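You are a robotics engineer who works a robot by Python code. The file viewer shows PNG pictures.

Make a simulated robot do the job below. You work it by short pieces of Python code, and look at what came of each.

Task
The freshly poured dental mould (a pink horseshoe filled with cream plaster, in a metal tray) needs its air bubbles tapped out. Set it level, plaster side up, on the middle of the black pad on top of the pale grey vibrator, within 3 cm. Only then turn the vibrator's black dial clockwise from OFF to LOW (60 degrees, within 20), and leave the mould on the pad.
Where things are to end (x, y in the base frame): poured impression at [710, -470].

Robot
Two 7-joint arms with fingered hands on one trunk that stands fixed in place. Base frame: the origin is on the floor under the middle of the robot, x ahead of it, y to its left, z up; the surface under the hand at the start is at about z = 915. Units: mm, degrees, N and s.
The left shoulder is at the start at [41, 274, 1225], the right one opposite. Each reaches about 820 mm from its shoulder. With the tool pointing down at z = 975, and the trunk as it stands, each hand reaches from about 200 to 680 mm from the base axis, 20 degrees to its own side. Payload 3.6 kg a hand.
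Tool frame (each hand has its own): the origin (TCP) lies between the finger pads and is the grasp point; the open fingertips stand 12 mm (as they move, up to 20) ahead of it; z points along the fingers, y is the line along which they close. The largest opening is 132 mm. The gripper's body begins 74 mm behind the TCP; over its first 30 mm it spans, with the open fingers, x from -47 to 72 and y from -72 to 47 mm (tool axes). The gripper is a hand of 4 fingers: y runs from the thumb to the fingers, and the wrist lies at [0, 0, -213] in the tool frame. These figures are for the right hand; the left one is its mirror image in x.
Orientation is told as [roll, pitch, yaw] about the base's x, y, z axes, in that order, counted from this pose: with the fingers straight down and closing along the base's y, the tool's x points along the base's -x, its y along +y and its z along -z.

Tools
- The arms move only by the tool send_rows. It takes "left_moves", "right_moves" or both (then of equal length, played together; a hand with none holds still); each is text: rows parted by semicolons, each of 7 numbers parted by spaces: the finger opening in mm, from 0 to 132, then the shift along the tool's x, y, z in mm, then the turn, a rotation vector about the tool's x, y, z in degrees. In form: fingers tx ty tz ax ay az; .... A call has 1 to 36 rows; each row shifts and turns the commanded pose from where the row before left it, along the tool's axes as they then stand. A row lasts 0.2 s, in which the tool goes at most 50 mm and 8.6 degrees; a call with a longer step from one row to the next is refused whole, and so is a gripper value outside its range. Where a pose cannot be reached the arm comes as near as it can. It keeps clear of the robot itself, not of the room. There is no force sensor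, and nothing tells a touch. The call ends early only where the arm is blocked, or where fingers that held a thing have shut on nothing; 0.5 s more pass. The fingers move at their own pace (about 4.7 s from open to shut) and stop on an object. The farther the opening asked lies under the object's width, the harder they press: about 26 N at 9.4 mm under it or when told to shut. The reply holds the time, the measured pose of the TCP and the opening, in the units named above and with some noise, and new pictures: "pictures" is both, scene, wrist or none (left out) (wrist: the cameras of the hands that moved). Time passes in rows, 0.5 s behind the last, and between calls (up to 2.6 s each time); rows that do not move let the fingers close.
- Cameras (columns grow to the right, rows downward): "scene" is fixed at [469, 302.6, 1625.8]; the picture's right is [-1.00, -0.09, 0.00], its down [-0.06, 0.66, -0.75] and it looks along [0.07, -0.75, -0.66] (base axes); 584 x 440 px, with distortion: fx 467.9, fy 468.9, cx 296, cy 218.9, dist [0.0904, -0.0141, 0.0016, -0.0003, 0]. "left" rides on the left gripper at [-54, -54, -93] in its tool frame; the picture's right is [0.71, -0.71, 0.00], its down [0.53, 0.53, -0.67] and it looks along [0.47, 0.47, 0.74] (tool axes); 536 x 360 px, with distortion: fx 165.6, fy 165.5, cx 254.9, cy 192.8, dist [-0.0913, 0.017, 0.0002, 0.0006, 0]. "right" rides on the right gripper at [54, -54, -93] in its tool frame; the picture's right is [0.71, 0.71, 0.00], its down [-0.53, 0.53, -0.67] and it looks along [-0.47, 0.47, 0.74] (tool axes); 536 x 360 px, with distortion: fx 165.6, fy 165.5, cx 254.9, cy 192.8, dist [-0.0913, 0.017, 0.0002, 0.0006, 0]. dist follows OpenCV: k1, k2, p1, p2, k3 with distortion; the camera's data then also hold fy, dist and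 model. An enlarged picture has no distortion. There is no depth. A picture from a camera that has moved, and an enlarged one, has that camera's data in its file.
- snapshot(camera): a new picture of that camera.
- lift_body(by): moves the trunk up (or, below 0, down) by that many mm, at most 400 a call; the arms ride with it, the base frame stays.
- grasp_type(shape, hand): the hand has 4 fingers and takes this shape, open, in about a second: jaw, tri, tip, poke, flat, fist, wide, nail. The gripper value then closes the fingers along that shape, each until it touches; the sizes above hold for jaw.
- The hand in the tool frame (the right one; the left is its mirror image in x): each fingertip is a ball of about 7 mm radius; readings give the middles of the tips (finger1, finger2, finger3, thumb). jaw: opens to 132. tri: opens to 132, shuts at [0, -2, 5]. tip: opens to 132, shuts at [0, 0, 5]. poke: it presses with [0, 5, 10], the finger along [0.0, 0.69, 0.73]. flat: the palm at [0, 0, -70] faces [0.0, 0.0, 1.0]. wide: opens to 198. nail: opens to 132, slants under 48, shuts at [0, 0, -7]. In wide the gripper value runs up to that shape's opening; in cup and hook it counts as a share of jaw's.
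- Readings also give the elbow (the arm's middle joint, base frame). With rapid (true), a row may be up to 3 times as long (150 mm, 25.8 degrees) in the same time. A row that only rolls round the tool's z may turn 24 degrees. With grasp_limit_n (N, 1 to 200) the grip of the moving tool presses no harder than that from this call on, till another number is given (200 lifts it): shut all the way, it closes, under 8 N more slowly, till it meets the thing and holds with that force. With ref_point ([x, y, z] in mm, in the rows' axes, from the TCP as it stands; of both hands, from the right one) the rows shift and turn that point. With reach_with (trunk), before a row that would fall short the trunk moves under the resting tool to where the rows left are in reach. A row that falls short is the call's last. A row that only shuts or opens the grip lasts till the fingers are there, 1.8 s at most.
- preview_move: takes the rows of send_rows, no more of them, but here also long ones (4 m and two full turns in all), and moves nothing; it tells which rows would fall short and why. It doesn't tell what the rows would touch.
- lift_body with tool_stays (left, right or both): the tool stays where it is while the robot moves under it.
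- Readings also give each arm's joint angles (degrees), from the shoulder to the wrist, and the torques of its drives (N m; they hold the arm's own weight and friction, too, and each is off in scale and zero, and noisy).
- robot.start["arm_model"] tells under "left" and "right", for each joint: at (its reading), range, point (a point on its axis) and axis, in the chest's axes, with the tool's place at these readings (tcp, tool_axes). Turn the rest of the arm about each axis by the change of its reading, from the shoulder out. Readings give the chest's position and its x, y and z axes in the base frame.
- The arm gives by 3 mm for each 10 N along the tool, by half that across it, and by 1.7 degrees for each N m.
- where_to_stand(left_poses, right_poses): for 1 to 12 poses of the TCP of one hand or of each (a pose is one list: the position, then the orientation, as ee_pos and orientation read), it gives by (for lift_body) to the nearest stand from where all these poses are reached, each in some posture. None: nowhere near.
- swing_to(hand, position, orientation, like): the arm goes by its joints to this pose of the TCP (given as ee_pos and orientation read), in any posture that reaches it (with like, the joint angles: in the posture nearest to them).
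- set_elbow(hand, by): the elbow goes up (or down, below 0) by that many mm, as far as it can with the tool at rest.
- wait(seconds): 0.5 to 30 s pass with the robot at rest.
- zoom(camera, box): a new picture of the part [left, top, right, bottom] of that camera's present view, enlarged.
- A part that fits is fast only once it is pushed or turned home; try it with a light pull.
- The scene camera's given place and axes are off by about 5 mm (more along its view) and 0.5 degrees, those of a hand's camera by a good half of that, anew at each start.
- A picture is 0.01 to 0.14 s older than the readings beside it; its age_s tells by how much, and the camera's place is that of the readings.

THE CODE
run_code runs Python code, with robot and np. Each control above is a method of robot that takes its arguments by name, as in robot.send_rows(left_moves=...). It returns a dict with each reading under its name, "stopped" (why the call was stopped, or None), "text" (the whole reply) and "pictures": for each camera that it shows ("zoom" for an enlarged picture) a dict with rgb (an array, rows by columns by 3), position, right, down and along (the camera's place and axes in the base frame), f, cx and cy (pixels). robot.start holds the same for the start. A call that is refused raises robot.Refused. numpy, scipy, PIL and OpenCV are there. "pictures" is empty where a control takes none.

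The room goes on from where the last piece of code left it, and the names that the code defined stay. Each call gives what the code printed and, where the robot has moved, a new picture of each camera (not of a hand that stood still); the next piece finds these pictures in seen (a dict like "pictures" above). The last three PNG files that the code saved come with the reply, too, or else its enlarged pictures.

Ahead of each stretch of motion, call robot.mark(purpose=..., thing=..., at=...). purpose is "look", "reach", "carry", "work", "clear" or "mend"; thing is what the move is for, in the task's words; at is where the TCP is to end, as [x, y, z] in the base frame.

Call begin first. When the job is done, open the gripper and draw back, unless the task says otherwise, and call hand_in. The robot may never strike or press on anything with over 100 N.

Request:
begin()

```text
The code runs in /workdir/runs/start0.
clock: 0.0
left_ee_pos: [350.8, -59.6, 1264.8]
left_orientation: [0.1, 0.0, 0.1]
left_grip_width: 131.9
left_shape: jaw
left_fingertips: [[-72.9, 0.8, 4.5], [0.4, 72.3, 4.5], [73.6, 0.4, 5.1], [0.3, -73.3, 5.0]]
left_joint angles: [119.3, 18.5, -58.7, 72.1, -66.4, 109.0, -2.9]
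left_joint torques: [11.79, 4.87, 5.06, -0.99, 0.04, -0.11, 0.18]
left_elbow: [308.8, 209.4, 1375.1]
right_ee_pos: [297.3, -446.9, 1241.1]
right_orientation: [0.0, 0.0, 0.0]
right_grip_width: 132.1
right_shape: jaw
right_fingertips: [[73.0, 0.3, 4.8], [-0.1, 71.3, 4.7], [-72.3, 0.2, 4.9], [0.1, -72.8, 5.1]]
right_joint angles: [15.2, 123.4, 10.2, 106.1, 129.7, -102.0, -66.0]
right_joint torques: [3.09, 6.86, 2.86, -3.73, 0.08, -0.03, 0.02]
right_elbow: [36.0, -540.8, 1374.9]
trunk travel left (down, up): [-472.0, 203.0]
chest position: [4.7, 0.5, 1195.2]
chest axes: [[0.9999, 0.0, -0.016], [0.0, 1.0, 0.0001], [0.016, -0.0001, 0.9999]]
at 0 s; pictures: scene, right, left
```

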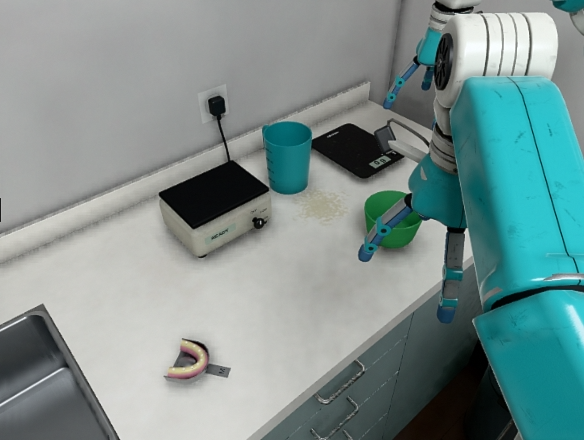

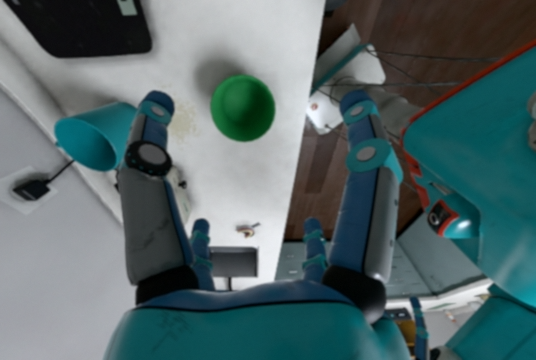

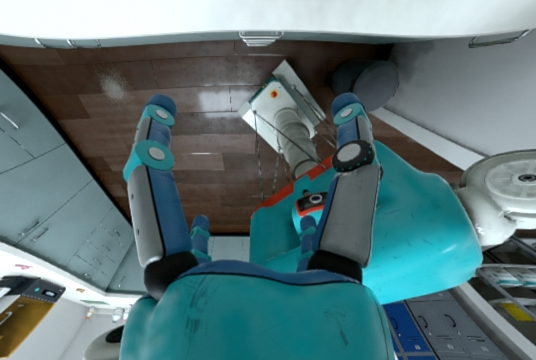

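```python
import json
from PIL import Image
print(robot.start.keys())
print(robot.start['arm_model'])
for k,v in robot.start['pictures'].items():
    print(k,{a:b for a,b in v.items() if a!='rgb'})
z1=robot.zoom(camera='scene',box=[150,320,250,395])
z2=robot.zoom(camera='scene',box=[145,150,295,263])
z3=robot.zoom(camera='scene',box=[225,190,295,243])
print(z1['text'])
for z in (z1,z2,z3):
    print({a:(b if a!='rgb' else b.shape) for a,b in z['pictures']['zoom'].items()})
```

```text
dict_keys(['stopped', 'text', 'clock', 'left_ee_pos', 'left_orientation', 'left_grip_width', 'left_shape', 'left_fingertips', 'left_joint angles', 'left_joint torques', 'left_elbow', 'right_ee_pos', 'right_orientation', 'right_grip_width', 'right_shape', 'right_fingertips', 'right_joint angles', 'right_joint torques', 'right_elbow', 'trunk travel left (down, up)', 'chest position', 'chest axes', 'pictures', 'arm_model'])
{'left': {'at': [119.32, 18.48, -58.72, 72.06, -66.37, 108.98, -2.87], 'range': [[-66.0, 170.0], [-23.0, 147.0], [-147.0, 147.0], [2.0, 144.0], [-164.0, 164.0], [-115.0, 115.0], [-172.0, 172.0]], 'point': [[19.2, 214.7, 1.5], [36.7, 273.8, 30.1], [118.3, 262.3, 74.6], [301.6, 207.7, 183.8], [331.9, 125.8, 225.3], [340.2, -59.2, 289.2], [341.0, -59.2, 234.2]], 'axis': [[0.0002, -0.9554, -0.2955], [-0.4902, -0.2576, 0.8327], [-0.8714, 0.1231, -0.4749], [0.4293, -0.2775, -0.8595], [-0.0424, 0.9444, -0.3261], [0.9986, 0.0504, 0.016], [-0.0161, 0.0001, 0.9999]], 'slides': [False, False, False, False, False, False, False], 'tcp': [343.6, -59.2, 76.3], 'tool_axes': [[-0.9999, -0.0003, -0.0161], [-0.0003, 1.0, -0.0001], [0.0161, -0.0001, -0.9999]]}, 'right': {'at': [15.15, 123.4, 10.2, 106.12, 129.74, -102.01, -66.03], 'range': [[-66.0, 170.0], [-23.0, 147.0], [-147.0, 147.0], [2.0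, 144.0], [-164.0, 164.0], [-115.0, 115.0], [-172.0, 172.0]], 'point': [[19.2, -214.5, 1.5], [24.4, -282.3, 2.2], [17.6, -360.7, 52.8], [28.0, -538.7, 182.4], [115.3, -524.1, 221.2], [289.6, -446.2, 264.9], [290.5, -446.2, 209.9]], 'axis': [[-0.0002, -0.9553, 0.2956], [-0.9651, -0.0773, -0.2503], [-0.0733, -0.8377, 0.5412], [-0.4184, 0.5184, 0.7458], [0.8901, 0.3976, 0.2229], [0.4066, -0.9136, 0.006], [0.0163, 0.0007, -0.9999]], 'slides': [False, False, False, False, False, False, False], 'tcp': [293.1, -446.1, 52.0], 'tool_axes': [[-0.9999, -0.0005, -0.0163], [-0.0005, 1.0, 0.0006], [0.0163, 0.0007, -0.9999]]}}
scene {'position': array([ 469. ,  302.6, 1625.8]), 'right': array([-0.9958, -0.0918,  0.    ]), 'down': array([-0.0605,  0.6568, -0.7516]), 'along': array([ 0.069 , -0.7485, -0.6596]), 'f': 467.9, 'cx': 296.0, 'cy': 218.9, 'fy': 468.9, 'dist': array([ 0.0904, -0.0141,  0.0016, -0.0003,  0.    ]), 'model': 'radial', 'age_s': 0.113}
right {'position': array([ 245.1, -500.9, 1334.1]), 'right': array([-0.7071,  0.7071,  0.0019]), 'down': array([0.5266, 0.5247, 0.6688]), 'along': array([ 0.472 ,  0.4738, -0.7434]), 'f': 165.6, 'cx': 254.9, 'cy': 192.8, 'fy': 165.5, 'dist': array([-0.0913,  0.017 ,  0.0002,  0.0006,  0.    ]), 'model': 'radial', 'age_s': 0.124}
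left {'position': array([ 404.6, -113.5, 1355.9]), 'right': array([-7.060e-01, -7.082e-01,  3.000e-04]), 'down': array([-0.527 ,  0.5258,  0.6677]), 'along': array([-0.473 ,  0.4712, -0.7444]), 'f': 165.6, 'cx': 254.9, 'cy': 192.8, 'fy': 165.5, 'dist': array([-0.0913,  0.017 ,  0.0002,  0.0006,  0.    ]), 'model': 'radial', 'age_s': 0.123}
5.92 times; it has an f, cx and cy of its own
{'position': array([ 469. ,  302.6, 1625.8]), 'right': array([-0.9958, -0.0918,  0.    ]), 'down': array([-0.0605,  0.6568, -0.7516]), 'along': array([ 0.069 , -0.7485, -0.6596]), 'f': 2769.2, 'cx': 852.4, 'cy': -585.5, 'age_s': 0.113, 'rgb': (443, 584, 3)}
{'position': array([ 469. ,  302.6, 1625.8]), 'right': array([-0.9958, -0.0918,  0.    ]), 'down': array([-0.0605,  0.6568, -0.7516]), 'along': array([ 0.069 , -0.7485, -0.6596]), 'f': 1839.8, 'cx': 587.9, 'cy': 269.9, 'age_s': 0.113, 'rgb': (443, 584, 3)}
{'position': array([ 469. ,  302.6, 1625.8]), 'right': array([-0.9958, -0.0918,  0.    ]), 'down': array([-0.0605,  0.6568, -0.7516]), 'along': array([ 0.069 , -0.7485, -0.6596]), 'f': 3911.8, 'cx': 592.5, 'cy': 241.4, 'age_s': 0.113, 'rgb': (443, 584, 3)}
at 0 s; pictures: 002_zoom.png, 003_zoom.png, 004_zoom.png
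```

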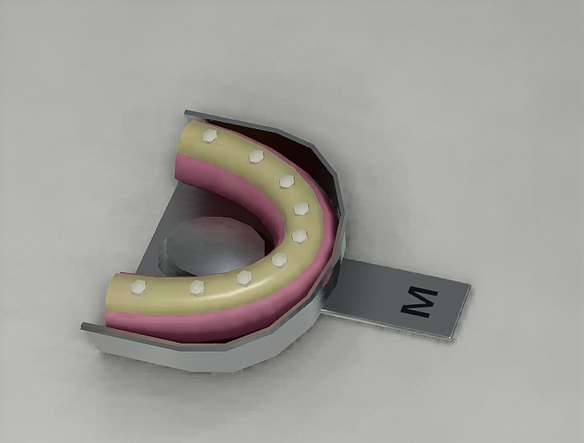

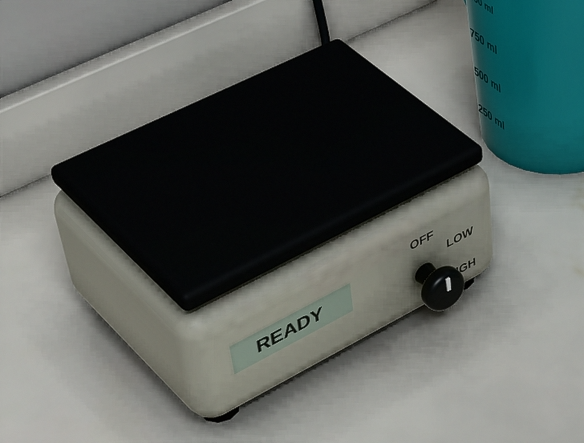

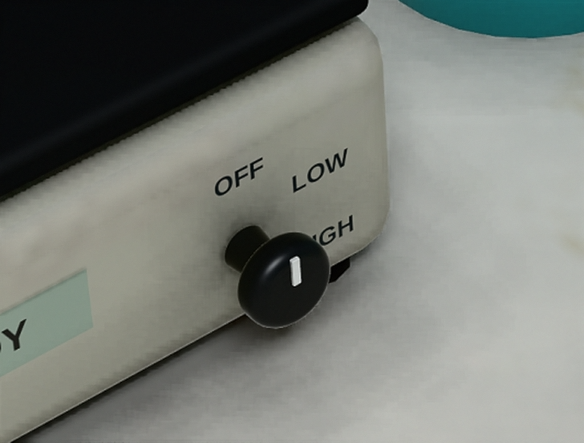

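```python
import cv2
from scipy.spatial.transform import Rotation as Rot
np.set_printoptions(precision=1,suppress=True)
def ray(c,u,v):
    x=(u-c['cx'])/c['f']; y=(v-c['cy'])/c.get('fy',c['f'])
    if 'dist' in c and c['dist'] is not None:
        p=cv2.undistortPointsIter(np.array([[[x,y]]],float),np.eye(3),np.array(c['dist'],float),None,None,(3,100,1e-9))[0,0]; x,y=p
    d=np.array(c['right'])*x+np.array(c['down'])*y+np.array(c['along'])
    return np.array(c['position'],float),d/np.linalg.norm(d)
def onz(c,u,v,z):
    o,d=ray(c,u,v); return o+d*(z-o[2])/d[2]
def proj(c,P):
    q=np.array(P,float)-c['position']; v=np.array([q@c['right'],q@c['down'],q@c['along']])
    K=np.array([[c['f'],0,c['cx']],[0,c.get('fy',c['f']),c['cy']],[0,0,1.]])
    return cv2.projectPoints(v[None],np.zeros(3),np.zeros(3),K,np.array(c.get('dist',np.zeros(5)),float))[0][0,0]
def tri(obs):
    A=np.zeros((3,3));b=np.zeros(3);rs=[]
    for c,u,v in obs:
        o,d=ray(c,u,v);M=np.eye(3)-np.outer(d,d);A+=M;b+=M@o;rs.append((o,M))
    P=np.linalg.solve(A,b)
    return P,[np.linalg.norm(M@(P-o)) for o,M in rs]
Z1,Z2,Z3=[z['pictures']['zoom'] for z in (z1,z2,z3)]
S0=robot.start['pictures']['scene'];R0=robot.start['pictures']['right'];L0=robot.start['pictures']['left']
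print('handle');
for p in [(471,285),(452,338),(345,258),(320,311)]: print(p,onz(Z1,*p,917))
print('wall bottom')
for p in [(95,347),(137,364),(189,372),(241,370),(292,345),(320,317),(179,183),(135,270)]: print(p,onz(Z1,*p,915))
print('wall top')
for p in [(81,326),(127,338),(179,346),(236,343),(287,319),(322,287),(343,230),(338,176),(311,146),(267,127),(186,112)]: print(p,onz(Z1,*p,933))
print('pad')
for z in (985,995,1005):
  c=np.array([onz(Z2,*p,z) for p in [(51,171),(336,38),(483,150),(186,303)]]);print(z,c,c.mean(0),np.linalg.norm(c-np.roll(c,1,0),axis=1))
print('feet',onz(Z2,220,420,915),onz(Z2,470,287,915))
print('counter edge',[onz(S0,*p,915) for p in [(250,437),(440,283),(470,258)]])
print('back',[onz(S0,*p,915) for p in [(0,262),(368,100)]])
r1=robot.zoom(camera='right',box=[210,205,290,259])
r2=robot.zoom(camera='right',box=[130,150,250,230])
```

```text
handle
(471, 285) [ 617.1 -116.2  917. ]
(452, 338) [619.1 -99.4 917. ]
(345, 258) [ 654.9 -121.5  917. ]
(320, 311) [ 658.1 -104.2  917. ]
wall bottom
(95, 347) [719.  -88.5 915. ]
(137, 364) [705.7 -84.5 915. ]
(189, 372) [690.6 -83.5 915. ]
(241, 370) [676.3 -85.4 915. ]
(292, 345) [664.  -94.2 915. ]
(320, 317) [ 658.2 -103.5  915. ]
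(179, 183) [ 710.  -142.7  915. ]
(135, 270) [ 714.7 -113.3  915. ]
wall top
(81, 326) [718.4 -84.5 933. ]
(127, 338) [704.7 -82.1 933. ]
(179, 346) [689.8 -81.  933. ]
(236, 343) [674.5 -83.3 933. ]
(287, 319) [662.3 -91.8 933. ]
(322, 287) [ 655.  -102.4  933. ]
(343, 230) [ 653.3 -120.7  933. ]
(338, 176) [ 658.8 -137.9  933. ]
(311, 146) [ 669.  -147.1  933. ]
(267, 127) [ 683.4 -152.3  933. ]
(186, 112) [ 708.4 -155.2  933. ]
pad
985 [[ 844.5 -480.8  985. ]
 [ 710.6 -626.2  985. ]
 [ 605.1 -522.3  985. ]
 [ 740.7 -379.6  985. ]] [ 725.2 -502.2  985. ] [145.  197.6 148.  196.9]
995 [[ 838.7 -468.6  995. ]
 [ 706.8 -611.7  995. ]
 [ 603.  -509.5  995. ]
 [ 736.5 -369.   995. ]] [ 721.2 -489.7  995. ] [142.7 194.6 145.7 193.8]
1005 [[ 832.8 -456.4 1005. ]
 [ 703.1 -597.2 1005. ]
 [ 600.9 -496.6 1005. ]
 [ 732.3 -358.3 1005. ]] [ 717.2 -477.1 1005. ] [140.4 191.5 143.4 190.7]
feet [ 728.5 -364.5  915. ] [ 610.  -482.8  915. ]
counter edge [array([566.4,  -9.9, 915. ]), array([ 242.5, -339.6,  915. ]), array([ 171.7, -415. ,  915. ])]
back [array([1128.2, -318.4,  915. ]), array([  366.2, -1100.3,   915. ])]
at 0 s; pictures: 005_zoom.png, 006_zoom.png
```

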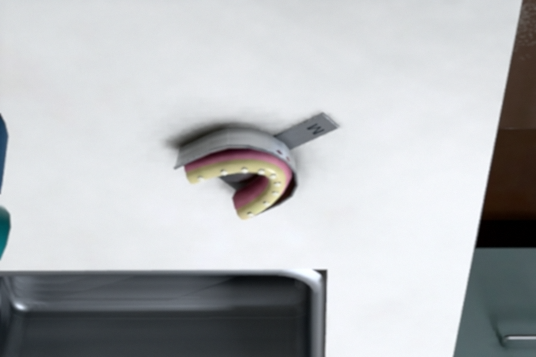

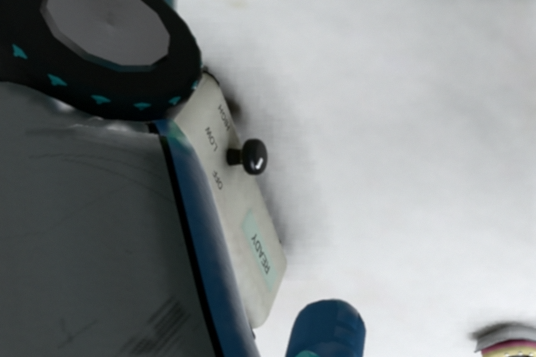

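```python
R1=r1['pictures']['zoom'];R2=r2['pictures']['zoom']
print(R1['f'],R2['f'])
print('handle corner far',tri([(Z1,471,285),(R1,323,112)]))
print('handle corner near',tri([(Z1,452,339),(R1,340,127)]))
print('wall end -y',tri([(Z1,186,112),(R1,175,167)]))
print('dial mark',tri([(Z3,295,271),(R2,259,163)]))
r3=robot.zoom(camera='right',box=[160,165,220,205]);R3=r3['pictures']['zoom']
r4=robot.zoom(camera='right',box=[222,214,276,250]);R4=r4['pictures']['zoom']
r5=robot.zoom(camera='scene',box=[0,280,160,400]);Z5=r5['pictures']['zoom']
```

```text
1067.8 695.2
handle corner far (array([ 614.5, -113.6,  919.2]), [np.float64(2.303093767452445), np.float64(2.3030937674524523)])
handle corner near (array([616.4, -96. , 920.2]), [np.float64(2.1405213024254257), np.float64(2.1405213024253205)])
wall end -y (array([ 706.7, -153.5,  933.7]), [np.float64(1.6601337112861452), np.float64(1.6601337112862264)])
dial mark (array([ 611. , -429.5,  962.3]), [np.float64(2.3186416916393267), np.float64(2.3186416916394115)])
at 0 s; pictures: 007_zoom.png, 008_zoom.png, 009_zoom.png
```

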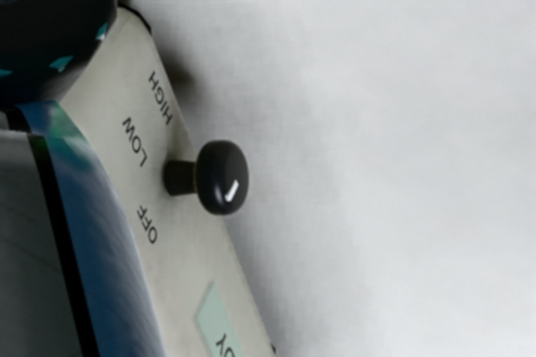

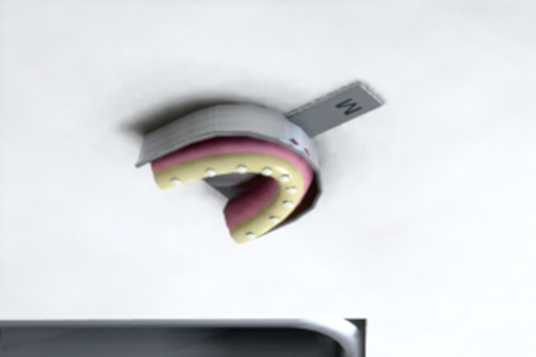

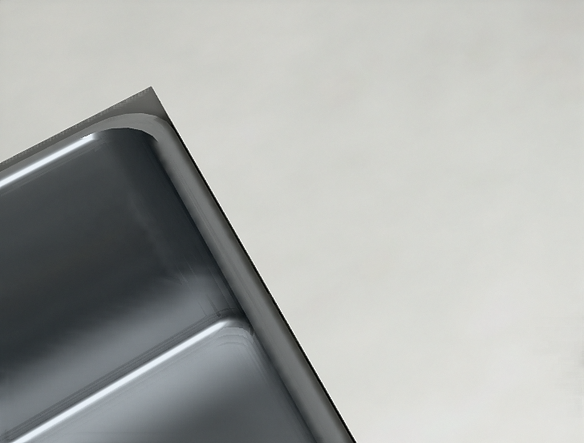

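```python
pairs={'h far':((471,285),(360,80)),'h near':((452,339),(384,103)),'wall end':((186,112),(136,166)),
'b1':((210,135),(176,181)),'b2':((256,156),(212,172)),'b3':((287,181),(242,168)),'b4':((302,209),(268,171)),'b5':((299,236),(285,177)),'b6':((279,260),(291,190)),'b7':((244,278),(288,204)),'b8':((197,287),(274,219)),'b9':((139,287),(250,235))}
for k,(a,b) in pairs.items(): print(k,tri([(Z1,*a),(R4,*b)]))
print('sink corner',tri([(Z5,151,87),(R4,366,319)]))
for k,(a,b) in {'mark':((295,271),(232,191)),'knob':((283,280),(222,177)),'stem':((243,247),(172,177)),'OFF':((239,177),(147,225)),'LOW':((320,170),(135,142)),'ready corner tr':((86,269),(213,282))}.items(): print(k,tri([(Z3,*a),(R3,*b)]))
for yaw in (-8,172,82,-98):
    print(yaw,robot.where_to_stand(right_poses=[[686,-116,930,0,0,yaw]])['text'])
    print(yaw,robot.where_to_stand(right_poses=[[710,-470,1025,0,0,yaw]])['text'])
    print(yaw,robot.where_to_stand(left_poses=[[686,-116,930,0,0,yaw]])['text'])
```

```text
h far (array([ 614.4, -113.7,  918.9]), [np.float64(2.4042063137857745), np.float64(2.4042063137856586)])
h near (array([616.7, -96.3, 919.8]), [np.float64(1.9110364623078957), np.float64(1.911036462308102)])
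wall end (array([ 706.8, -153.4,  934.4]), [np.float64(1.193470372167299), np.float64(1.1934703721671764)])
b1 (array([ 694.9, -141.1,  942. ]), [np.float64(1.5293556965396227), np.float64(1.5293556965395074)])
b2 (array([ 679.5, -135.1,  942.3]), [np.float64(1.8320171048247182), np.float64(1.8320171048247351)])
b3 (array([ 668.7, -128. ,  942.1]), [np.float64(1.7770287601874932), np.float64(1.7770287601872752)])
b4 (array([ 662.2, -119.2,  942.5]), [np.float64(1.7527608082004817), np.float64(1.7527608082004795)])
b5 (array([ 660.9, -110.8,  942.1]), [np.float64(1.9174432817262042), np.float64(1.9174432817261065)])
b6 (array([ 664.9, -102.9,  942.5]), [np.float64(1.4885926380711338), np.float64(1.4885926380709902)])
b7 (array([673.2, -96.6, 942.5]), [np.float64(1.4444350672318111), np.float64(1.4444350672317217)])
b8 (array([685.6, -92.9, 942.3]), [np.float64(1.3024052939105453), np.float64(1.302405293910476)])
b9 (array([701.7, -91.7, 942.2]), [np.float64(1.0788842324568577), np.float64(1.0788842324567893)])
sink corner (array([ 763.9,  -56.7, 1041.3]), [np.float64(111.2365705401238), np.float64(111.23657054012365)])
mark (array([ 610.9, -429.1,  962.7]), [np.float64(2.280672893948828), np.float64(2.280672893948963)])
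knob (array([ 615. , -433.3,  955.4]), [np.float64(2.4092612903758774), np.float64(2.40926129037588)])
stem (array([ 627.4, -445.5,  955. ]), [np.float64(2.2918987061129132), np.float64(2.2918987061129243)])
OFF (array([ 627.2, -444.9,  979.8]), [np.float64(1.8346607229486267), np.float64(1.8346607229485206)])
LOW (array([ 609.3, -463.2,  967.8]), [np.float64(2.189212622160827), np.float64(2.18921262216066)])
ready corner tr (array([ 658.1, -414.5,  966.6]), [np.float64(7.809730944134627), np.float64(7.809730944134587)])
-8 by: None
-8 by: None
-8 by: None
172 by: None
172 by: None
172 by: None
82 by: None
82 by: None
82 by: None
-98 by: None
-98 by: None
-98 by: None
at 0 s; pictures: scene
```

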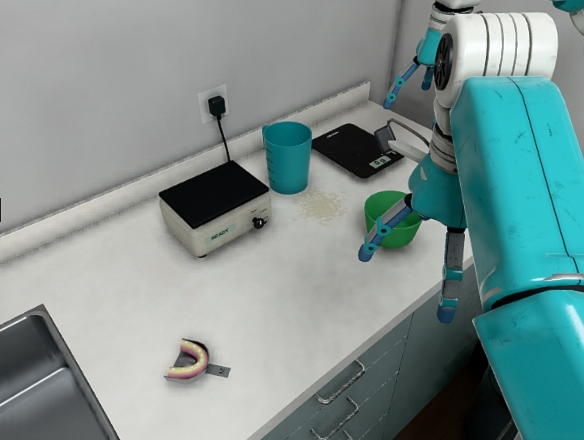

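```python
from scipy.optimize import least_squares
RB=np.diag([-1.,1,-1])
def ori2R(o): return Rot.from_euler('xyz',o,degrees=True).as_matrix()@RB
def R2ori(R): return Rot.from_matrix(R@RB.T).as_euler('xyz',degrees=True)
AM=robot.start['arm_model']
CP=np.array(robot.start['chest position']);CA=np.array(robot.start['chest axes']).T
def fk(h,q,cp=None,ca=None,full=False):
    cp=CP if cp is None else cp; ca=CA if ca is None else ca
    m=AM[h];R=np.eye(3);t=np.zeros(3);pts=[]
    for i in range(7):
        a=np.array(m['axis'][i]);a=a/np.linalg.norm(a);p=np.array(m['point'][i])
        pts.append(ca@(R@p+t)+cp)
        Ri=cv2.Rodrigues(a*np.radians(q[i]-m['at'][i]))[0]
        t=R@(p-Ri@p)+t;R=R@Ri
    P=ca@(R@np.array(m['tcp'])+t)+cp;RR=ca@R@np.array(m['tool_axes']).T
    return (P,RR,pts) if full else (P,RR)
for h in('left','right'): print(fk(h,AM[h]['at'],full=True))
for p in (-10,-15,-20,-25,-30,-35,-40,-50,-60):
    print(p,robot.where_to_stand(right_poses=[[686,-116,930,0,p,-8]])['text'],
      robot.where_to_stand(right_poses=[[686,-116,930,0,p,13]])['text'],
      robot.where_to_stand(right_poses=[[710,-470,1025,0,p,-16]])['text'],
      robot.where_to_stand(left_poses=[[686,-116,930,0,p,-30]])['text'])
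```

```text
(array([ 349.5,  -58.7, 1266. ]), array([[-1., -0.,  0.],
       [-0.,  1., -0.],
       [-0.,  0., -1.]]), [array([  23.9,  215.2, 1196.4]), array([  41.9,  274.3, 1224.7]), array([ 124.2,  262.8, 1267.9]), array([ 309.2,  208.2, 1374.2]), array([ 340.2,  126.3, 1415.2]), array([ 349.5,  -58.7, 1478.9]), array([ 349.4,  -58.7, 1423.9])])
(array([ 298.6, -445.6, 1242.5]), array([[-1., -0.,  0.],
       [-0.,  1.,  0.],
       [-0.,  0., -1.]]), [array([  23.9, -214. , 1196.4]), array([  29.1, -281.8, 1197. ]), array([  23.1, -360.2, 1247.7]), array([  35.6, -538.2, 1377.1]), array([ 123.5, -523.6, 1414.5]), array([ 298.5, -445.7, 1455.4]), array([ 298.5, -445.7, 1400.4])])
-10 by: None by: None by: None by: None
-15 by: None by: None by: None by: None
-20 by: None by: None by: None by: None
-25 by: None by: None by: None by: None
-30 by: None by: -100.0 by: None by: None
-35 by: -100.0 by: -100.0 by: None by: None
-40 by: -100.0 by: -100.0 by: 0.0 by: None
-50 by: -200.0 by: -200.0 by: 0.0 by: -200.0
-60 by: -200.0 by: -200.0 by: -100.0 by: -300.0
at 0 s; pictures: scene
```

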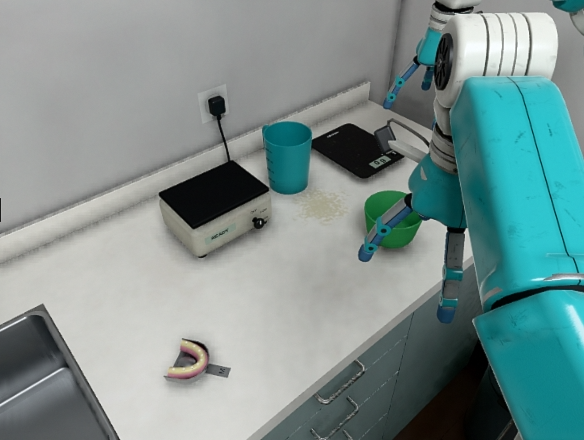

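```python
def handR(az,tilt,roll=0):
    # tool z: tilted from straight down toward azimuth az; roll 0 = camera diagonal on top
    a=np.radians(az);t=np.radians(tilt)
    f=np.array([np.cos(a),np.sin(a),0]);up=np.array([0,0,1.])
    z=f*np.sin(t)-up*np.cos(t); d=f*np.cos(t)+up*np.sin(t)   # d = (x-y)/sqrt2
    e=np.cross(z,d)   # e=(x+y)/sqrt2
    R=np.column_stack([(d+e)/2**.5,(e-d)/2**.5,z])
    return R@Rot.from_euler('z',roll,degrees=True).as_matrix()
rng=np.array(AM['right']['range'])
def ik(P,R,q0,h='right',w=0.02):
    q0=np.array(q0,float)
    def f(q):
        p,r=fk(h,q)
        return np.r_[p-P,np.degrees(Rot.from_matrix(r@R.T).as_rotvec())*3,w*(q-q0)]
    s=least_squares(f,np.clip(q0,rng[:,0]+1,rng[:,1]-1),bounds=(rng[:,0],rng[:,1]))
    return s.x,np.linalg.norm(s.fun[:6])
def gpt(r): return np.array([-r/2,r/2,5.])
G=np.array([685,-115,926.]);PD=np.array([710,-470,1022.]);KN=np.array([615,-433,955.])
rs=np.random.RandomState(0)
for name,Pt,R,g in [('grasp',G,handR(-8,55),gpt(60.5)),('pad',PD,handR(-20,55),gpt(60.5)),('dial',KN,handR(-45,65),np.array([0,0,5.]))]:
    P=Pt-R@g
    print(name,P,R2ori(R),robot.where_to_stand(right_poses=[list(P)+list(R2ori(R))])['text'])
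    for i in range(10):
        q,e=ik(P,R,AM['right']['at'] if i==0 else rs.uniform(rng[:,0],rng[:,1]))
        if e<1: print('   ',q,round(e,1),fk('right',q,full=True)[2][3])
a=robot.zoom(camera='scene',box=[340,130,500,340])
b=robot.zoom(camera='scene',box=[360,0,480,120])
```

```text
grasp [ 705.2 -117.8  963.9] [-45.3  35.4 111.8] by: -100.0
    [  67.8   21.2  -60.9   65.  -164.    65.7   27.9] 0.0 [ 336.3 -305.9 1102. ]
    [ 51.2  -3.4 -10.5  64.1 -19.7 -64.6 172. ] 0.0 [ 281.  -217.2 1013.4]
    [ 51.9  -0.3 -15.7  64.1 164.   65.7  -4.3] 0.1 [ 286.9 -230.4 1017. ]
    [ 50.7  -8.4  -2.3  64.  -25.4 -62.5 166.5] 0.0 [ 272.5 -196.2 1010.9]
    [  67.    20.7  -59.4   65.    15.   -65.9 -153.1] 0.0 [ 335.  -304.8 1098.1]
    [  76.4   24.7  -77.7   65.3   26.3  -61.9 -141.2] 0.0 [ 348.5 -309.1 1145.2]
    [ 53.9 -23.   24.9  64.3 -41.7 -53.6 150.6] 0.1 [ 252.1 -132.7 1025.8]
    [  56.1    9.5  -32.7   64.4   -3.5  -67.7 -172. ] 0.0 [ 306.9 -268.9 1039.5]
    [ 53.9 -23.   24.9  64.3 -41.7 -53.6 150.7] 0.0 [ 252.1 -132.7 1025.8]
pad [ 729.2 -477.  1059.9] [-45.3  35.4  99.8] by: 0.0
    [  53.5   37.2   -7.5   62.5 -164.    63.6  -19.5] 0.0 [ 292.4 -422.9 1085.4]
    [ 107.8   14.7  147.    62.8  111.8   21.8 -111.8] 0.1 [ 349.4 -255.  1286.1]
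    [  83.8   61.3  -91.4   63.7   54.3  -39.6 -158.6] 0.1 [ 287.4 -472.3 1241.6]
    [ 68.4   4.5  59.7  63.4 151.7  59.1 -64.1] 0.0 [ 334.7 -265.6 1094.9]
    [ 81.9   0.4  87.7  63.7 137.5  50.  -79.7] 0.0 [ 347.3 -229.7 1149.2]
    [ 56.6  46.9 -26.4  62.7  27.6 -59.6 172. ] 0.0 [ 285.5 -454.8 1118. ]
    [  82.5   61.3  -88.8   63.7 -126.4   40.5   20.3] 0.0 [ 286.7 -473.7 1237.1]
dial [ 611.8 -429.8  957.1] [-56.6  39.9  67.9] by: 0.0
    [  29.9   19.4   -8.1   89.7  -30.1  -78.  -169. ] 0.0 [ 210.7 -364.6  953.8]
    [ 32.6  -6.   20.8  89.9 131.7  60.3 -11.7] 0.0 [ 210.4 -240.8  942.8]
    [ 45.8 -23.   50.4  90.6 122.   42.3 -28.9] 0.0 [ 229.3 -152.4  988.8]
    [  45.    48.2  -49.    90.6   -0.9  -87.7 -134.9] 0.0 [ 246.7 -470.1 1065. ]
    [ 37.6 -15.2  34.4  90.2 -53.8 -51.6 159.8] 0.0 [ 217.9 -193.6  960.2]
    [  29.6   16.2   -4.6   89.7  -32.7  -76.2 -172. ] 0.1 [ 209.2 -349.8  948.2]
    [ 95.5 -23.  129.6  90.6  -6.3  -8.3  56.2] 0.0 [ 296.9  -97.8 1164.2]
at 0 s; pictures: scene, 063_zoom.png, 064_zoom.png
```

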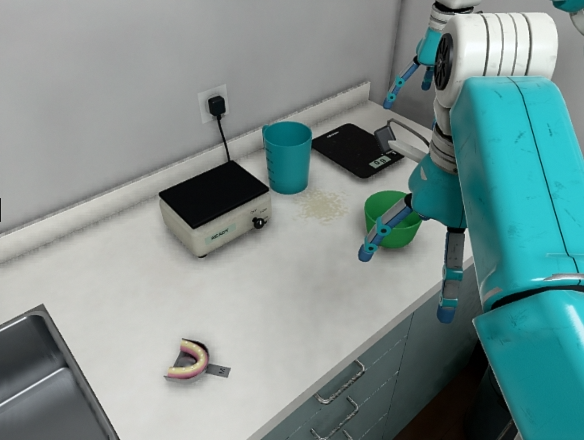

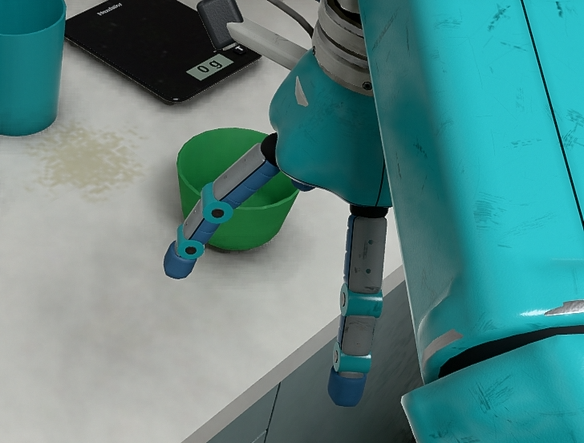

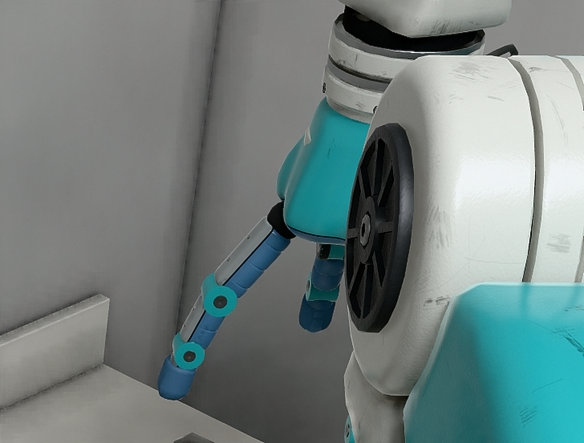

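```python
cmdP=np.array(robot.start['right_ee_pos'],float);cmdR=ori2R(robot.start['right_orientation'])
def mkrows(poses,P=None,R=None):
    P=cmdP if P is None else P;R=cmdR if R is None else R;out=[];mx=[0,0]
    for w,p,r in poses:
        t=R.T@(p-P);a=np.degrees(Rot.from_matrix(R.T@r).as_rotvec())
        mx=[max(mx[0],np.linalg.norm(t)),max(mx[1],np.linalg.norm(a))]
        out.append(' '.join('%.3f'%x for x in [w,*t,*a]));P,R=p,r
    return '; '.join(out),mx
def prof(n,e=0.25):
    t=(np.arange(n)+.5)/n;v=np.minimum(1,np.minimum(t,1-t)/e);v=np.sin(v*np.pi/2);return np.cumsum(v)/v.sum()
def slerp(Ra,Rb,s): return Ra@Rot.from_rotvec(Rot.from_matrix(Ra.T@Rb).as_rotvec()*s).as_matrix()
def bez(pts,s):
    pts=[np.array(p,float) for p in pts]
    while len(pts)>1: pts=[a*(1-s)+b*s for a,b in zip(pts,pts[1:])]
    return pts[0]
def show(r):
    for k in ['stopped','clock','right_ee_pos','right_orientation','right_grip_width','right_fingertips','right_joint angles','right_joint torques','right_elbow','chest position']: print(k,r.get(k))
def go(poses,**kw):
    global cmdP,cmdR,last
    rows,mx=mkrows(poses)
    last=robot.send_rows(right_moves=rows,**kw)
    cmdP,cmdR=poses[-1][1].copy(),poses[-1][2].copy()
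    show(last);print('cmd',cmdP,R2ori(cmdR))
    if last['stopped']: print(last['text'])
    return last
Rg=handR(-8,55);Pg=G-Rg@gpt(60.5);Ppre=Pg+np.array([-15,2,65])
path=[(132,bez([cmdP,[560,-270,1190],Ppre],s),slerp(cmdR,Rg,s)) for s in prof(22)]
rows,mx=mkrows(path+[(132,Pg,Rg)]);print(mx)
print(robot.preview_move(right_moves=rows)['text'])
q=AM['right']['at']
for w,p,r in path:
    q,e=ik(p,r,q);f=fk('right',q,full=True)[2];print(p,q,round(e,1),f[3],f[5])
Rp=handR(-20,55);Pp=PD-Rp@gpt(60.5)
ax=np.array([1,-1,0])/2**.5
def dialR(a,tilt=65): return Rot.from_rotvec(ax*np.radians(a)).as_matrix()@handR(-45,tilt)
more=[(132,Pg,Rg),(132,Pg+[0,-30,100],Rg),(132,Pp+[0,0,40],Rp),(132,Pp,Rp),(132,Pp+[-60,30,60],Rp),(132,KN-ax*80+[0,0,40],dialR(-30)),(132,KN,dialR(-30)),(132,KN,dialR(30))]
print(robot.preview_move(right_moves=mkrows(path+more)[0])['text'])
```

```text
[np.float64(66.73829485385443), np.float64(7.3985058647888975)]
right hand would fall short: row 9, 10, 11, 12, 13, 14, 15, 16, 17, 18, 19, 20, 21, 22, 23 (row 9: joint 2 at its end (1 is at the shoulder); short by 24.0 mm and 5.0 degrees; another posture of the arm reaches the last pose; with reach_with the robot looks for a place from which the rows are in reach)
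right fingertips at the last pose, as now bent (base frame): [[732.0, -172.0, 1004.0], [674.0, -164.0, 921.0], [688.0, -63.0, 921.0], [746.0, -70.0, 1005.0]]
[ 301.4 -444.1 1240.3] [  13.6  124.2   10.9  106.3  129.7 -100.9  -67. ] 0.0 [  36.6 -535.6 1380.6] [ 300.8 -442.2 1453.2]
[ 313.4 -436.  1237.8] [  7.6 128.1  14.  105.9 130.6 -96.9 -70.3] 0.0 [  42.  -522.3 1397.1] [ 310.7 -428.7 1450.6]
[ 332.  -423.2 1233.7] [  0.4 133.1  18.  105.2 131.3 -91.9 -74.4] 0.0 [  54.1 -503.5 1416.1] [ 325.6 -407.7 1446. ]
[ 355.4 -406.9 1228. ] [ -6.6 138.6  22.2 104.2 131.5 -86.7 -78.7] 0.0 [  71.9 -481.4 1433.1] [ 343.4 -381.3 1439.1]
[ 381.4 -388.4 1220.9] [-12.9 144.1  26.1 102.9 130.9 -81.8 -82.8] 0.0 [  93.  -457.8 1445.7] [ 361.9 -352.  1429.8]
[ 407.7 -369.3 1212.9] [-20.6 147.   33.6 101.1 127.1 -79.7 -84.6] 0.0 [ 118.1 -444.6 1445.6] [ 379.3 -322.8 1418.8]
[ 433.2 -350.3 1204.2] [-32.3 147.   47.8  99.  118.5 -81.9 -84.1] 0.0 [ 148.9 -445.9 1429. ] [ 394.9 -295.  1406.2]
[ 457.8 -331.4 1194.8] [-48.6 147.   67.9  96.8 106.5 -87.8 -83.9] 0.0 [ 184.7 -451.8 1397.6] [ 408.8 -268.7 1392.3]
[ 481.7 -312.7 1184.7] [-66.  147.   89.1  97.6  92.9 -93.1 -85.8] 9.3 [ 211.2 -463.1 1356.2] [ 410.9 -254.5 1376.6]
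[ 504.7 -294.1 1173.9] [-66.  147.   87.  100.3  88.8 -86.  -89.8] 24.1 [ 211.6 -463.4 1355.2] [ 406.8 -249.7 1359.6]
[ 526.9 -275.7 1162.5] [-66.  147.   84.4 102.6  84.5 -78.7 -93.7] 38.5 [ 212.  -463.8 1354.1] [ 403.9 -247.4 1341.8]
[ 548.3 -257.4 1150.4] [-66.  147.   81.6 104.4  79.9 -71.2 -97.5] 52.6 [ 212.5 -464.3 1352.8] [ 402.2 -247.6 1323.5]
[ 568.9 -239.2 1137.6] [ -66.   147.    78.5  105.9   75.1  -63.7 -101.2] 66.9 [ 212.9 -464.9 1351.4] [ 401.5 -250.2 1305.4]
[ 588.6 -221.2 1124.1] [ -66.   147.    75.4  106.9   70.1  -56.2 -104.7] 81.6 [ 213.3 -465.6 1350. ] [ 401.7 -254.9 1287.9]
[ 607.6 -203.3 1110. ] [ -66.   147.    72.2  107.5   65.   -49.1 -108. ] 97.1 [ 213.5 -466.3 1348.6] [ 402.5 -261.  1271.7]
[ 625.7 -185.6 1095.2] [ -66.   147.    69.3  107.8   59.9  -42.5 -111.2] 113.7 [ 213.8 -467.1 1347.4] [ 403.5 -267.8 1257.3]
[ 643.  -168.  1079.7] [ -66.   147.    66.7  108.    54.8  -36.6 -114. ] 131.6 [ 213.9 -467.7 1346.2] [ 404.4 -274.7 1245. ]
[ 658.8 -151.3 1064.2] [ -66.   147.    64.6  108.    49.9  -31.8 -116.6] 149.9 [ 214.  -468.3 1345.3] [ 405.1 -280.9 1235.1]
[ 672.1 -136.7 1050.1] [ -66.   147.    63.   108.    45.7  -28.2 -118.8] 166.9 [ 214.  -468.8 1344.6] [ 405.4 -285.7 1227.8]
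[ 682.1 -125.4 1038.8] [ -66.   147.    61.9  108.    42.5  -25.7 -120.5] 180.6 [ 214.  -469.1 1344.2] [ 405.5 -289.  1222.9]
[ 688.2 -118.3 1031.4] [ -66.   147.    61.3  108.1   40.5  -24.3 -121.5] 189.5 [ 214.  -469.3 1343.9] [ 405.4 -290.9 1220. ]
[ 690.2 -115.8 1028.9] [ -66.   147.    61.1  108.1   39.8  -23.8 -121.8] 192.6 [ 214.  -469.3 1343.8] [ 405.4 -291.5 1219.1]
right hand would fall short: row 9, 10, 11, 12, 13, 14, 15, 16, 17, 18, 19, 20, 21, 22, 23, 24, 25, 26, 27, 28, 29, 30 (row 9: joint 2 at its end (1 is at the shoulder); short by 24.0 mm and 5.0 degrees; another posture of the arm reaches the last pose; with reach_with the robot looks for a place from which the rows are in reach)
right fingertips at the last pose, as now bent (base frame): [[587.0, -497.0, 969.0], [589.0, -434.0, 889.0], [652.0, -372.0, 940.0], [650.0, -435.0, 1021.0]]
at 0 s; pictures: scene
```

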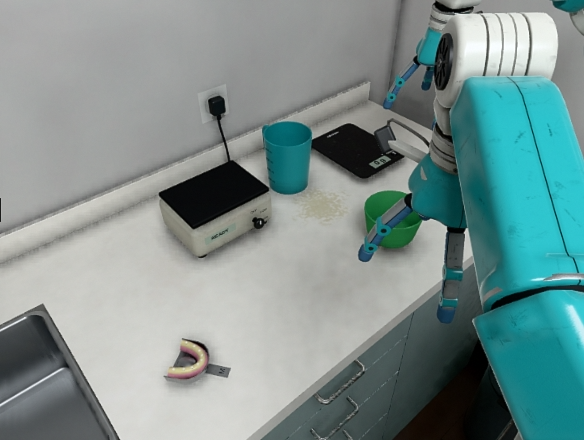

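```python
def ik_el(P,R,q0,ez):
    q0=np.array(q0,float)
    def f(q):
        p,r,pts=fk('right',q,full=True)
        return np.r_[p-P,np.degrees(Rot.from_matrix(r@R.T).as_rotvec())*3,0.3*(pts[3][2]-ez)]
    s=least_squares(f,q0,bounds=(rng[:,0],rng[:,1]));return s.x,np.linalg.norm(s.fun)
for ez in (1150,1190,1230):
    qt,e=ik_el(Ppre,Rg,[76,25,-78,65,26,-62,-141],ez);print(ez,qt,e)
    print('   grasp',ik(Pg,Rg,qt))
qt,e=ik_el(Ppre,Rg,[76,25,-78,65,26,-62,-141],1210)
q0=np.array(AM['right']['at'])
Lt=np.array(robot.start['left_ee_pos'])+np.array(robot.start['left_fingertips'])@RB.T
def segd(p,a,b):
    t=np.clip((p-a)@(b-a)/((b-a)@(b-a)),0,1);return np.linalg.norm(p-a-t*(b-a))
for s in np.linspace(0,1,11):
    p,r,pts=fk('right',q0+(qt-q0)*s,full=True)
    print(p,pts[3],pts[5],round(min(segd(l+[0,0,dz],pts[3],pts[5]) for l in Lt for dz in (0,50,100))))
q=qt
for w,p,r in more:
    q,e=ik(p,r,q);f=fk('right',q,full=True)[2];print(p,q,round(e,1),f[3],f[5])
```

```text
1150 [  75.3   27.5  -65.1   74.7   25.1  -72.7 -149.5] 4.301399519295822e-13
   grasp (array([  71.3,   23. ,  -67.9,   65.1,   20.4,  -64.3, -147.4]), np.float64(0.0026413245728981274))
1190 [  83.    30.1  -78.4   74.9   33.1  -68.3 -141. ] 4.2376892178668353e-13
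   grasp (array([  78.2,   25. ,  -81. ,   65.3,   28.2,  -61. , -139.1]), np.float64(0.00256432586449203))
1230 [  91.3   30.9  -92.1   74.9   40.6  -62.7 -132.9] 3.3442866302604527e-13
   grasp (array([  85.4,   25.3,  -94.4,   65.3,   35.7,  -56.6, -131. ]), np.float64(0.0024880821862185575))
[ 298.6 -445.6 1242.5] [  35.6 -538.2 1377.1] [ 298.5 -445.7 1455.4] 331
[ 335.4 -484.4 1210.2] [  46.2 -563.8 1333.2] [ 313.6 -496.9 1421.7] 371
[ 376.5 -507.8 1168. ] [  68.8 -579.1 1289.6] [ 339.9 -527.2 1376.9] 395
[ 422.2 -512.1 1121. ] [ 101.9 -583.2 1249.7] [ 376.1 -533.4 1327.8] 402
[ 470.9 -496.1 1075. ] [ 142.7 -575.3 1216.5] [ 418.3 -514.2 1280.6] 388
[ 520.2 -461.5 1035.8] [ 187.9 -555.7 1192.2] [ 460.7 -471.5 1240. ] 357
[ 567.5 -411.4 1007.4] [ 233.7 -524.9 1178. ] [ 497.3 -409.2 1208.4] 317
[ 610.4 -349.5  992.3] [ 276.4 -484.3 1174.1] [ 523.1 -333.4 1185.9] 272
[ 646.9 -278.5  991.6] [ 312.3 -435.7 1179.3] [ 534.9 -250.8 1170.6] 226
[ 674.5 -200.2 1004.6] [ 338.9 -381.2 1192.1] [ 532.4 -168.3 1159.9] 181
[ 690.2 -115.8 1028.9] [ 354.1 -323.1 1210. ] [ 517.5  -91.6 1151. ] 138
[ 705.2 -117.8  963.9] [  81.7   25.4  -87.6   65.3   31.9  -58.9 -135.1] 0.0 [ 353.4 -304.7 1170.6] [ 532.5  -93.6 1086. ]
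[ 705.2 -147.8 1063.9] [  89.1   35.5  -83.8   74.8   41.   -63.6 -142.3] 0.0 [ 349.9 -344.  1229.5] [ 532.5 -123.6 1186. ]
[ 729.2 -477.  1099.9] [  82.9   62.6  -81.8   64.    55.7  -45.5 -166.5] 0.0 [ 283.  -477.2 1244.6] [ 565.3 -417.3 1222. ]
[ 729.2 -477.  1059.9] [  79.3   61.1  -82.4   63.6   51.5  -42.6 -162.2] 0.0 [ 285.3 -476.5 1225.9] [ 565.3 -417.3 1182. ]
[ 669.2 -447.  1119.9] [  83.8   72.7  -80.6   87.2   49.7  -55.5 -154.7] 0.0 [ 244.9 -511.7 1265.1] [ 505.3 -387.3 1242. ]
[ 558.4 -376.4  995. ] [  80.5   49.7  -96.7   97.9   32.2 -106.8 -129.1] 0.0 [ 318.3 -428.4 1203.1] [ 453.8 -208.2 1072.9]
[ 615. -433.  955.] [  76.7   47.5  -98.8   79.2   28.6  -90.8 -133.7] 0.0 [ 318.5 -424.7 1179.2] [ 510.3 -264.7 1032.9]
[ 615. -433.  955.] [ 61.6  62.7 -82.6  96.5   5.9 -73.1 -82.3] 0.0 [ 253.4 -504.7 1156.9] [ 446.7 -328.4 1032.9]
at 0 s; pictures: none, as the robot has not moved
```

```python
WR=np.array([0,0,-213.])
W0=cmdP+cmdR@WR;W1=Ppre+Rg@WR
cands={}
for name,c1,c2,k in [('a',[380,-470,1300],[480,-330,1260],1.0),('b',[360,-500,1270],[470,-380,1250],1.25),('c',[400,-540,1270],[500,-380,1270],1.25),('d',[350,-440,1280],[470,-300,1250],1.0)]:
    path=[]
    for s in prof(28,0.2):
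        r=slerp(cmdR,Rg,1-(1-s)**(1.5*k));path.append((132,bez([W0,c1,c2,W1],s)-r@WR,r))
    cands[name]=path
    rows,mx=mkrows(path);print(name,mx)
    print(robot.preview_move(right_moves=mkrows(path+more)[0])['text'])
    q=AM['right']['at']
    for i,(w,p,r) in enumerate(path):
        q,e=ik(p,r,q);f=fk('right',q,full=True)[2]
        if i%3==0: print(p,q,round(e,1),f[3],f[5])
```

```text
a [np.float64(33.47417746620237), np.float64(7.718305291033648)]
right hand would fall short: row 17, 18, 19, 20, 21, 22, 23, 24, 25, 26, 27, 28, 29, 30, 31, 32, 33, 34, 35, 36 (row 17: joint 1, 2 at its end (1 is at the shoulder); short by 12.0 mm and 2.0 degrees; another posture of the arm reaches the last pose; with reach_with the robot looks for a place from which the rows are in reach)
right fingertips at the last pose, as now bent (base frame): [[587.0, -497.0, 968.0], [589.0, -434.0, 889.0], [652.0, -372.0, 939.0], [650.0, -435.0, 1020.0]]
[ 299.5 -449.3 1238.4] [  15.7  122.5    9.7  106.6  128.4 -102.1  -66.8] 0.0 [  36.2 -541.  1373.1] [ 298.7 -447.2 1451.3]
[ 331.9 -477.  1206.6] [  6.9 123.4  11.3 107.4 118.9 -94.4 -82.2] 0.0 [  46.4 -538.5 1375.4] [ 318.6 -449.3 1417.3]
[ 391.8 -498.5 1170.4] [  -9.9  129.5   16.2  106.7  109.1  -77.2 -100.4] 0.0 [  72.7 -519.4 1394.5] [ 350.4 -440.8 1371.1]
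[ 457.2 -491.7 1145.9] [ -24.7  137.8   21.6  104.5  101.3  -60.5 -111. ] 0.0 [ 113.8 -491.1 1409.6] [ 382.7 -418.1 1331.3]
[ 520.5 -457.8 1128.2] [ -36.1  147.    26.6  101.4   92.5  -47.6 -115.3] 0.0 [ 160.1 -456.3 1413.7] [ 414.2 -382.1 1296.5]
[ 576.8 -401.1 1112.4] [ -59.2  147.    54.7   96.2   73.   -53.7 -119.5] 0.0 [ 205.1 -464.8 1362.3] [ 443.9 -333.6 1264.5]
[ 623.5 -326.6 1094.6] [ -66.   147.    61.4   99.    59.1  -43.7 -122.9] 38.7 [ 214.  -469.2 1344. ] [ 437.2 -317.1 1239.9]
[ 659.4 -239.8 1071.7] [ -66.   147.    60.4  102.8   49.   -31.8 -123.5] 97.6 [ 214.  -469.5 1343.5] [ 424.5 -308.7 1226.8]
[ 683.1 -153.1 1043.7] [ -66.   147.    60.8  106.4   41.9  -25.5 -122.9] 162.6 [ 214.  -469.4 1343.7] [ 411.5 -297.  1221. ]
[ 690.2 -115.8 1028.9] [ -66.   147.    61.1  108.1   39.8  -23.8 -121.8] 192.6 [ 214.  -469.3 1343.8] [ 405.4 -291.5 1219.1]
b [np.float64(35.35564803725548), np.float64(9.096893647967345)]
right hand would fall short: row 18, 19, 20, 21, 22, 23, 24, 25, 26, 27, 28, 29, 30, 31, 32, 33, 34, 35, 36 (row 18: joint 1, 2 at its end (1 is at the shoulder); short by 19.0 mm and 2.0 degrees; another posture of the arm reaches the last pose; with reach_with the robot looks for a place from which the rows are in reach)
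right fingertips at the last pose, as now bent (base frame): [[587.0, -497.0, 969.0], [589.0, -434.0, 889.0], [651.0, -372.0, 940.0], [650.0, -435.0, 1020.0]]
[ 299.3 -450.4 1237.9] [  16.   122.2    9.5  106.7  128.  -102.3  -67. ] 0.0 [  36.3 -541.9 1371.8] [ 298.4 -447.8 1450.8]
[ 331.4 -490.1 1201.1] [ 10.9 119.7   8.9 108.6 114.2 -96.4 -85. ] 0.0 [  44.9 -549.6 1358.8] [ 314.1 -456.6 1410.7]
[ 394.6 -522.7 1162.7] [  -6.   124.7   12.6  108.3  101.7  -76.6 -106.9] 0.0 [  63.4 -536.  1375.4] [ 341.5 -457.6 1358.3]
[ 462.9 -518.7 1139.1] [ -23.1  133.2   18.4  106.1   93.   -56.4 -118.5] 0.0 [ 101.5 -509.4 1395.5] [ 371.6 -442.5 1315.7]
[ 526.2 -482.9 1122.9] [ -35.7  142.9   23.5  103.    83.3  -41.7 -121.3] 0.0 [ 148.9 -475.2 1404.6] [ 402.7 -411.3 1280.9]
[ 580.2 -422.6 1108.3] [ -51.8  147.    40.6   98.5   69.   -41.2 -122.4] 0.0 [ 193.2 -463.1 1378.3] [ 433.6 -364.  1251.1]
[ 624.1 -344.3 1091.3] [ -66.   147.    58.6   98.    55.5  -40.3 -126.9] 26.6 [ 214.  -470.1 1342.8] [ 440.3 -329.7 1229.3]
[ 658.4 -252.7 1069.5] [ -66.   147.    58.9  102.2   46.8  -30.5 -125.7] 88.8 [ 214.  -470.  1342.9] [ 426.6 -315.5 1221.5]
[ 682.4 -158.5 1042.8] [ -66.   147.    60.3  106.2   41.4  -25.3 -123.4] 159.0 [ 214.  -469.5 1343.5] [ 412.2 -298.8 1219.5]
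[ 690.2 -115.8 1028.9] [ -66.   147.    61.1  108.1   39.8  -23.8 -121.8] 192.6 [ 214.  -469.3 1343.8] [ 405.4 -291.5 1219.1]
c [np.float64(36.0775525011799), np.float64(9.096893647967345)]
right hand would fall short: row 17, 18, 19, 20, 21, 22, 23, 24, 25, 26, 27, 28, 29, 30, 31, 32, 33, 34, 35, 36 (row 17: joint 1, 2 at its end (1 is at the shoulder); short by 8.0 mm and 1.0 degrees; another posture of the arm reaches the last pose; with reach_with the robot looks for a place from which the rows are in reach)
right fingertips at the last pose, as now bent (base frame): [[587.0, -497.0, 968.0], [590.0, -434.0, 889.0], [652.0, -372.0, 940.0], [650.0, -435.0, 1020.0]]
[ 300.  -451.1 1237.9] [  15.7  122.3    9.6  106.5  128.  -102.2  -67.2] 0.0 [  36.4 -541.5 1372.3] [ 299.1 -448.5 1450.8]
[ 340.5 -498.7 1201.5] [  6.5 122.   10.2 105.6 115.  -93.9 -87.9] 0.0 [  47.8 -543.2 1368.3] [ 323.2 -465.1 1411.1]
[ 413.3 -538.4 1164.7] [ -13.1  128.2   15.2  101.9  104.5  -72.8 -111.3] 0.0 [  76.6 -525.3 1385.9] [ 360.2 -473.3 1360.4]
[ 487.3 -536.5 1143.5] [ -29.5  136.2   21.    97.7   97.6  -53.5 -124.5] 0.0 [ 119.9 -499.7 1397.4] [ 396.1 -460.3 1320.2]
[ 552.6 -499.  1129.7] [ -40.5  145.2   25.5   94.2   90.   -39.4 -129.3] 0.0 [ 165.2 -467.7 1399.8] [ 429.1 -427.5 1287.8]
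[ 605.1 -434.7 1116.8] [ -58.1  147.    47.8   90.3   73.1  -41.9 -131.3] 0.0 [ 203.5 -466.1 1362.9] [ 458.5 -376.1 1259.6]
[ 644.5 -351.5 1100.1] [ -66.   147.    58.4   94.2   58.2  -37.  -131.1] 34.5 [ 214.  -470.1 1342.7] [ 451.8 -342.8 1237.6]
[ 671.6 -255.5 1076.4] [ -66.   147.    59.2  100.3   48.1  -29.2 -127.7] 93.6 [ 214.  -469.9 1343. ] [ 432.9 -320.3 1226.8]
[ 686.7 -158.7 1045.5] [ -66.   147.    60.5  105.8   41.8  -25.  -123.9] 160.5 [ 214.  -469.5 1343.6] [ 414.  -299.7 1221.2]
[ 690.2 -115.8 1028.9] [ -66.   147.    61.1  108.1   39.8  -23.8 -121.8] 192.6 [ 214.  -469.3 1343.8] [ 405.4 -291.5 1219.1]
d [np.float64(31.20405066838113), np.float64(7.718305291033648)]
right hand would fall short: row 17, 18, 19, 20, 21, 22, 23, 24, 25, 26, 27, 28, 29, 30, 31, 32, 33, 34, 35, 36 (row 17: joint 1, 2 at its end (1 is at the shoulder); short by 19.0 mm and 3.0 degrees; another posture of the arm reaches the last pose; with reach_with the robot looks for a place from which the rows are in reach)
right fingertips at the last pose, as now bent (base frame): [[587.0, -497.0, 968.0], [589.0, -434.0, 889.0], [652.0, -372.0, 939.0], [650.0, -435.0, 1020.0]]
[ 298.9 -448.8 1238.1] [  15.9  122.4    9.6  106.8  128.3 -102.2  -66.6] 0.0 [  36.1 -541.4 1372.5] [ 298.2 -446.7 1451. ]
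[ 325.3 -470.  1202.1] [  9.5 121.8  10.3 110.1 118.2 -95.3 -79.7] 0.0 [  44.3 -543.3 1368.7] [ 312.  -442.3 1412.8]
[ 379.  -483.7 1161.5] [ -6.9 128.1  15.1 111.9 107.7 -77.8 -96.1] 0.0 [  66.8 -524.2 1390.2] [ 337.6 -425.9 1362.3]
[ 441.7 -471.7 1134.8] [ -22.7  137.5   21.   110.7   98.7  -60.6 -105. ] 0.0 [ 108.8 -491.7 1411.2] [ 367.2 -398.1 1320.2]
[ 505.  -435.5 1116.7] [ -35.5  147.    27.8  107.2   88.3  -49.2 -108. ] 0.0 [ 158.6 -455.4 1415.4] [ 398.7 -359.8 1285. ]
[ 563.5 -379.2 1102.1] [ -61.3  147.    58.4  100.7   69.2  -57.4 -114.3] 0.0 [ 208.1 -465.7 1357.3] [ 430.5 -311.8 1254.1]
[ 613.7 -308.  1086.6] [ -66.   147.    61.9  102.3   57.2  -44.7 -119.6] 43.1 [ 214.  -469.1 1344.2] [ 426.3 -305.6 1234.6]
[ 653.8 -227.3 1066.9] [ -66.   147.    60.7  104.4   48.1  -32.1 -122.1] 102.0 [ 214.  -469.5 1343.7] [ 419.  -303.2 1224.8]
[ 681.6 -148.8 1042.2] [ -66.   147.    60.9  106.8   41.7  -25.5 -122.6] 164.5 [ 214.  -469.4 1343.7] [ 410.  -295.5 1220.7]
[ 690.2 -115.8 1028.9] [ -66.   147.    61.1  108.1   39.8  -23.8 -121.8] 192.6 [ 214.  -469.3 1343.8] [ 405.4 -291.5 1219.1]
at 0 s; pictures: scene
```

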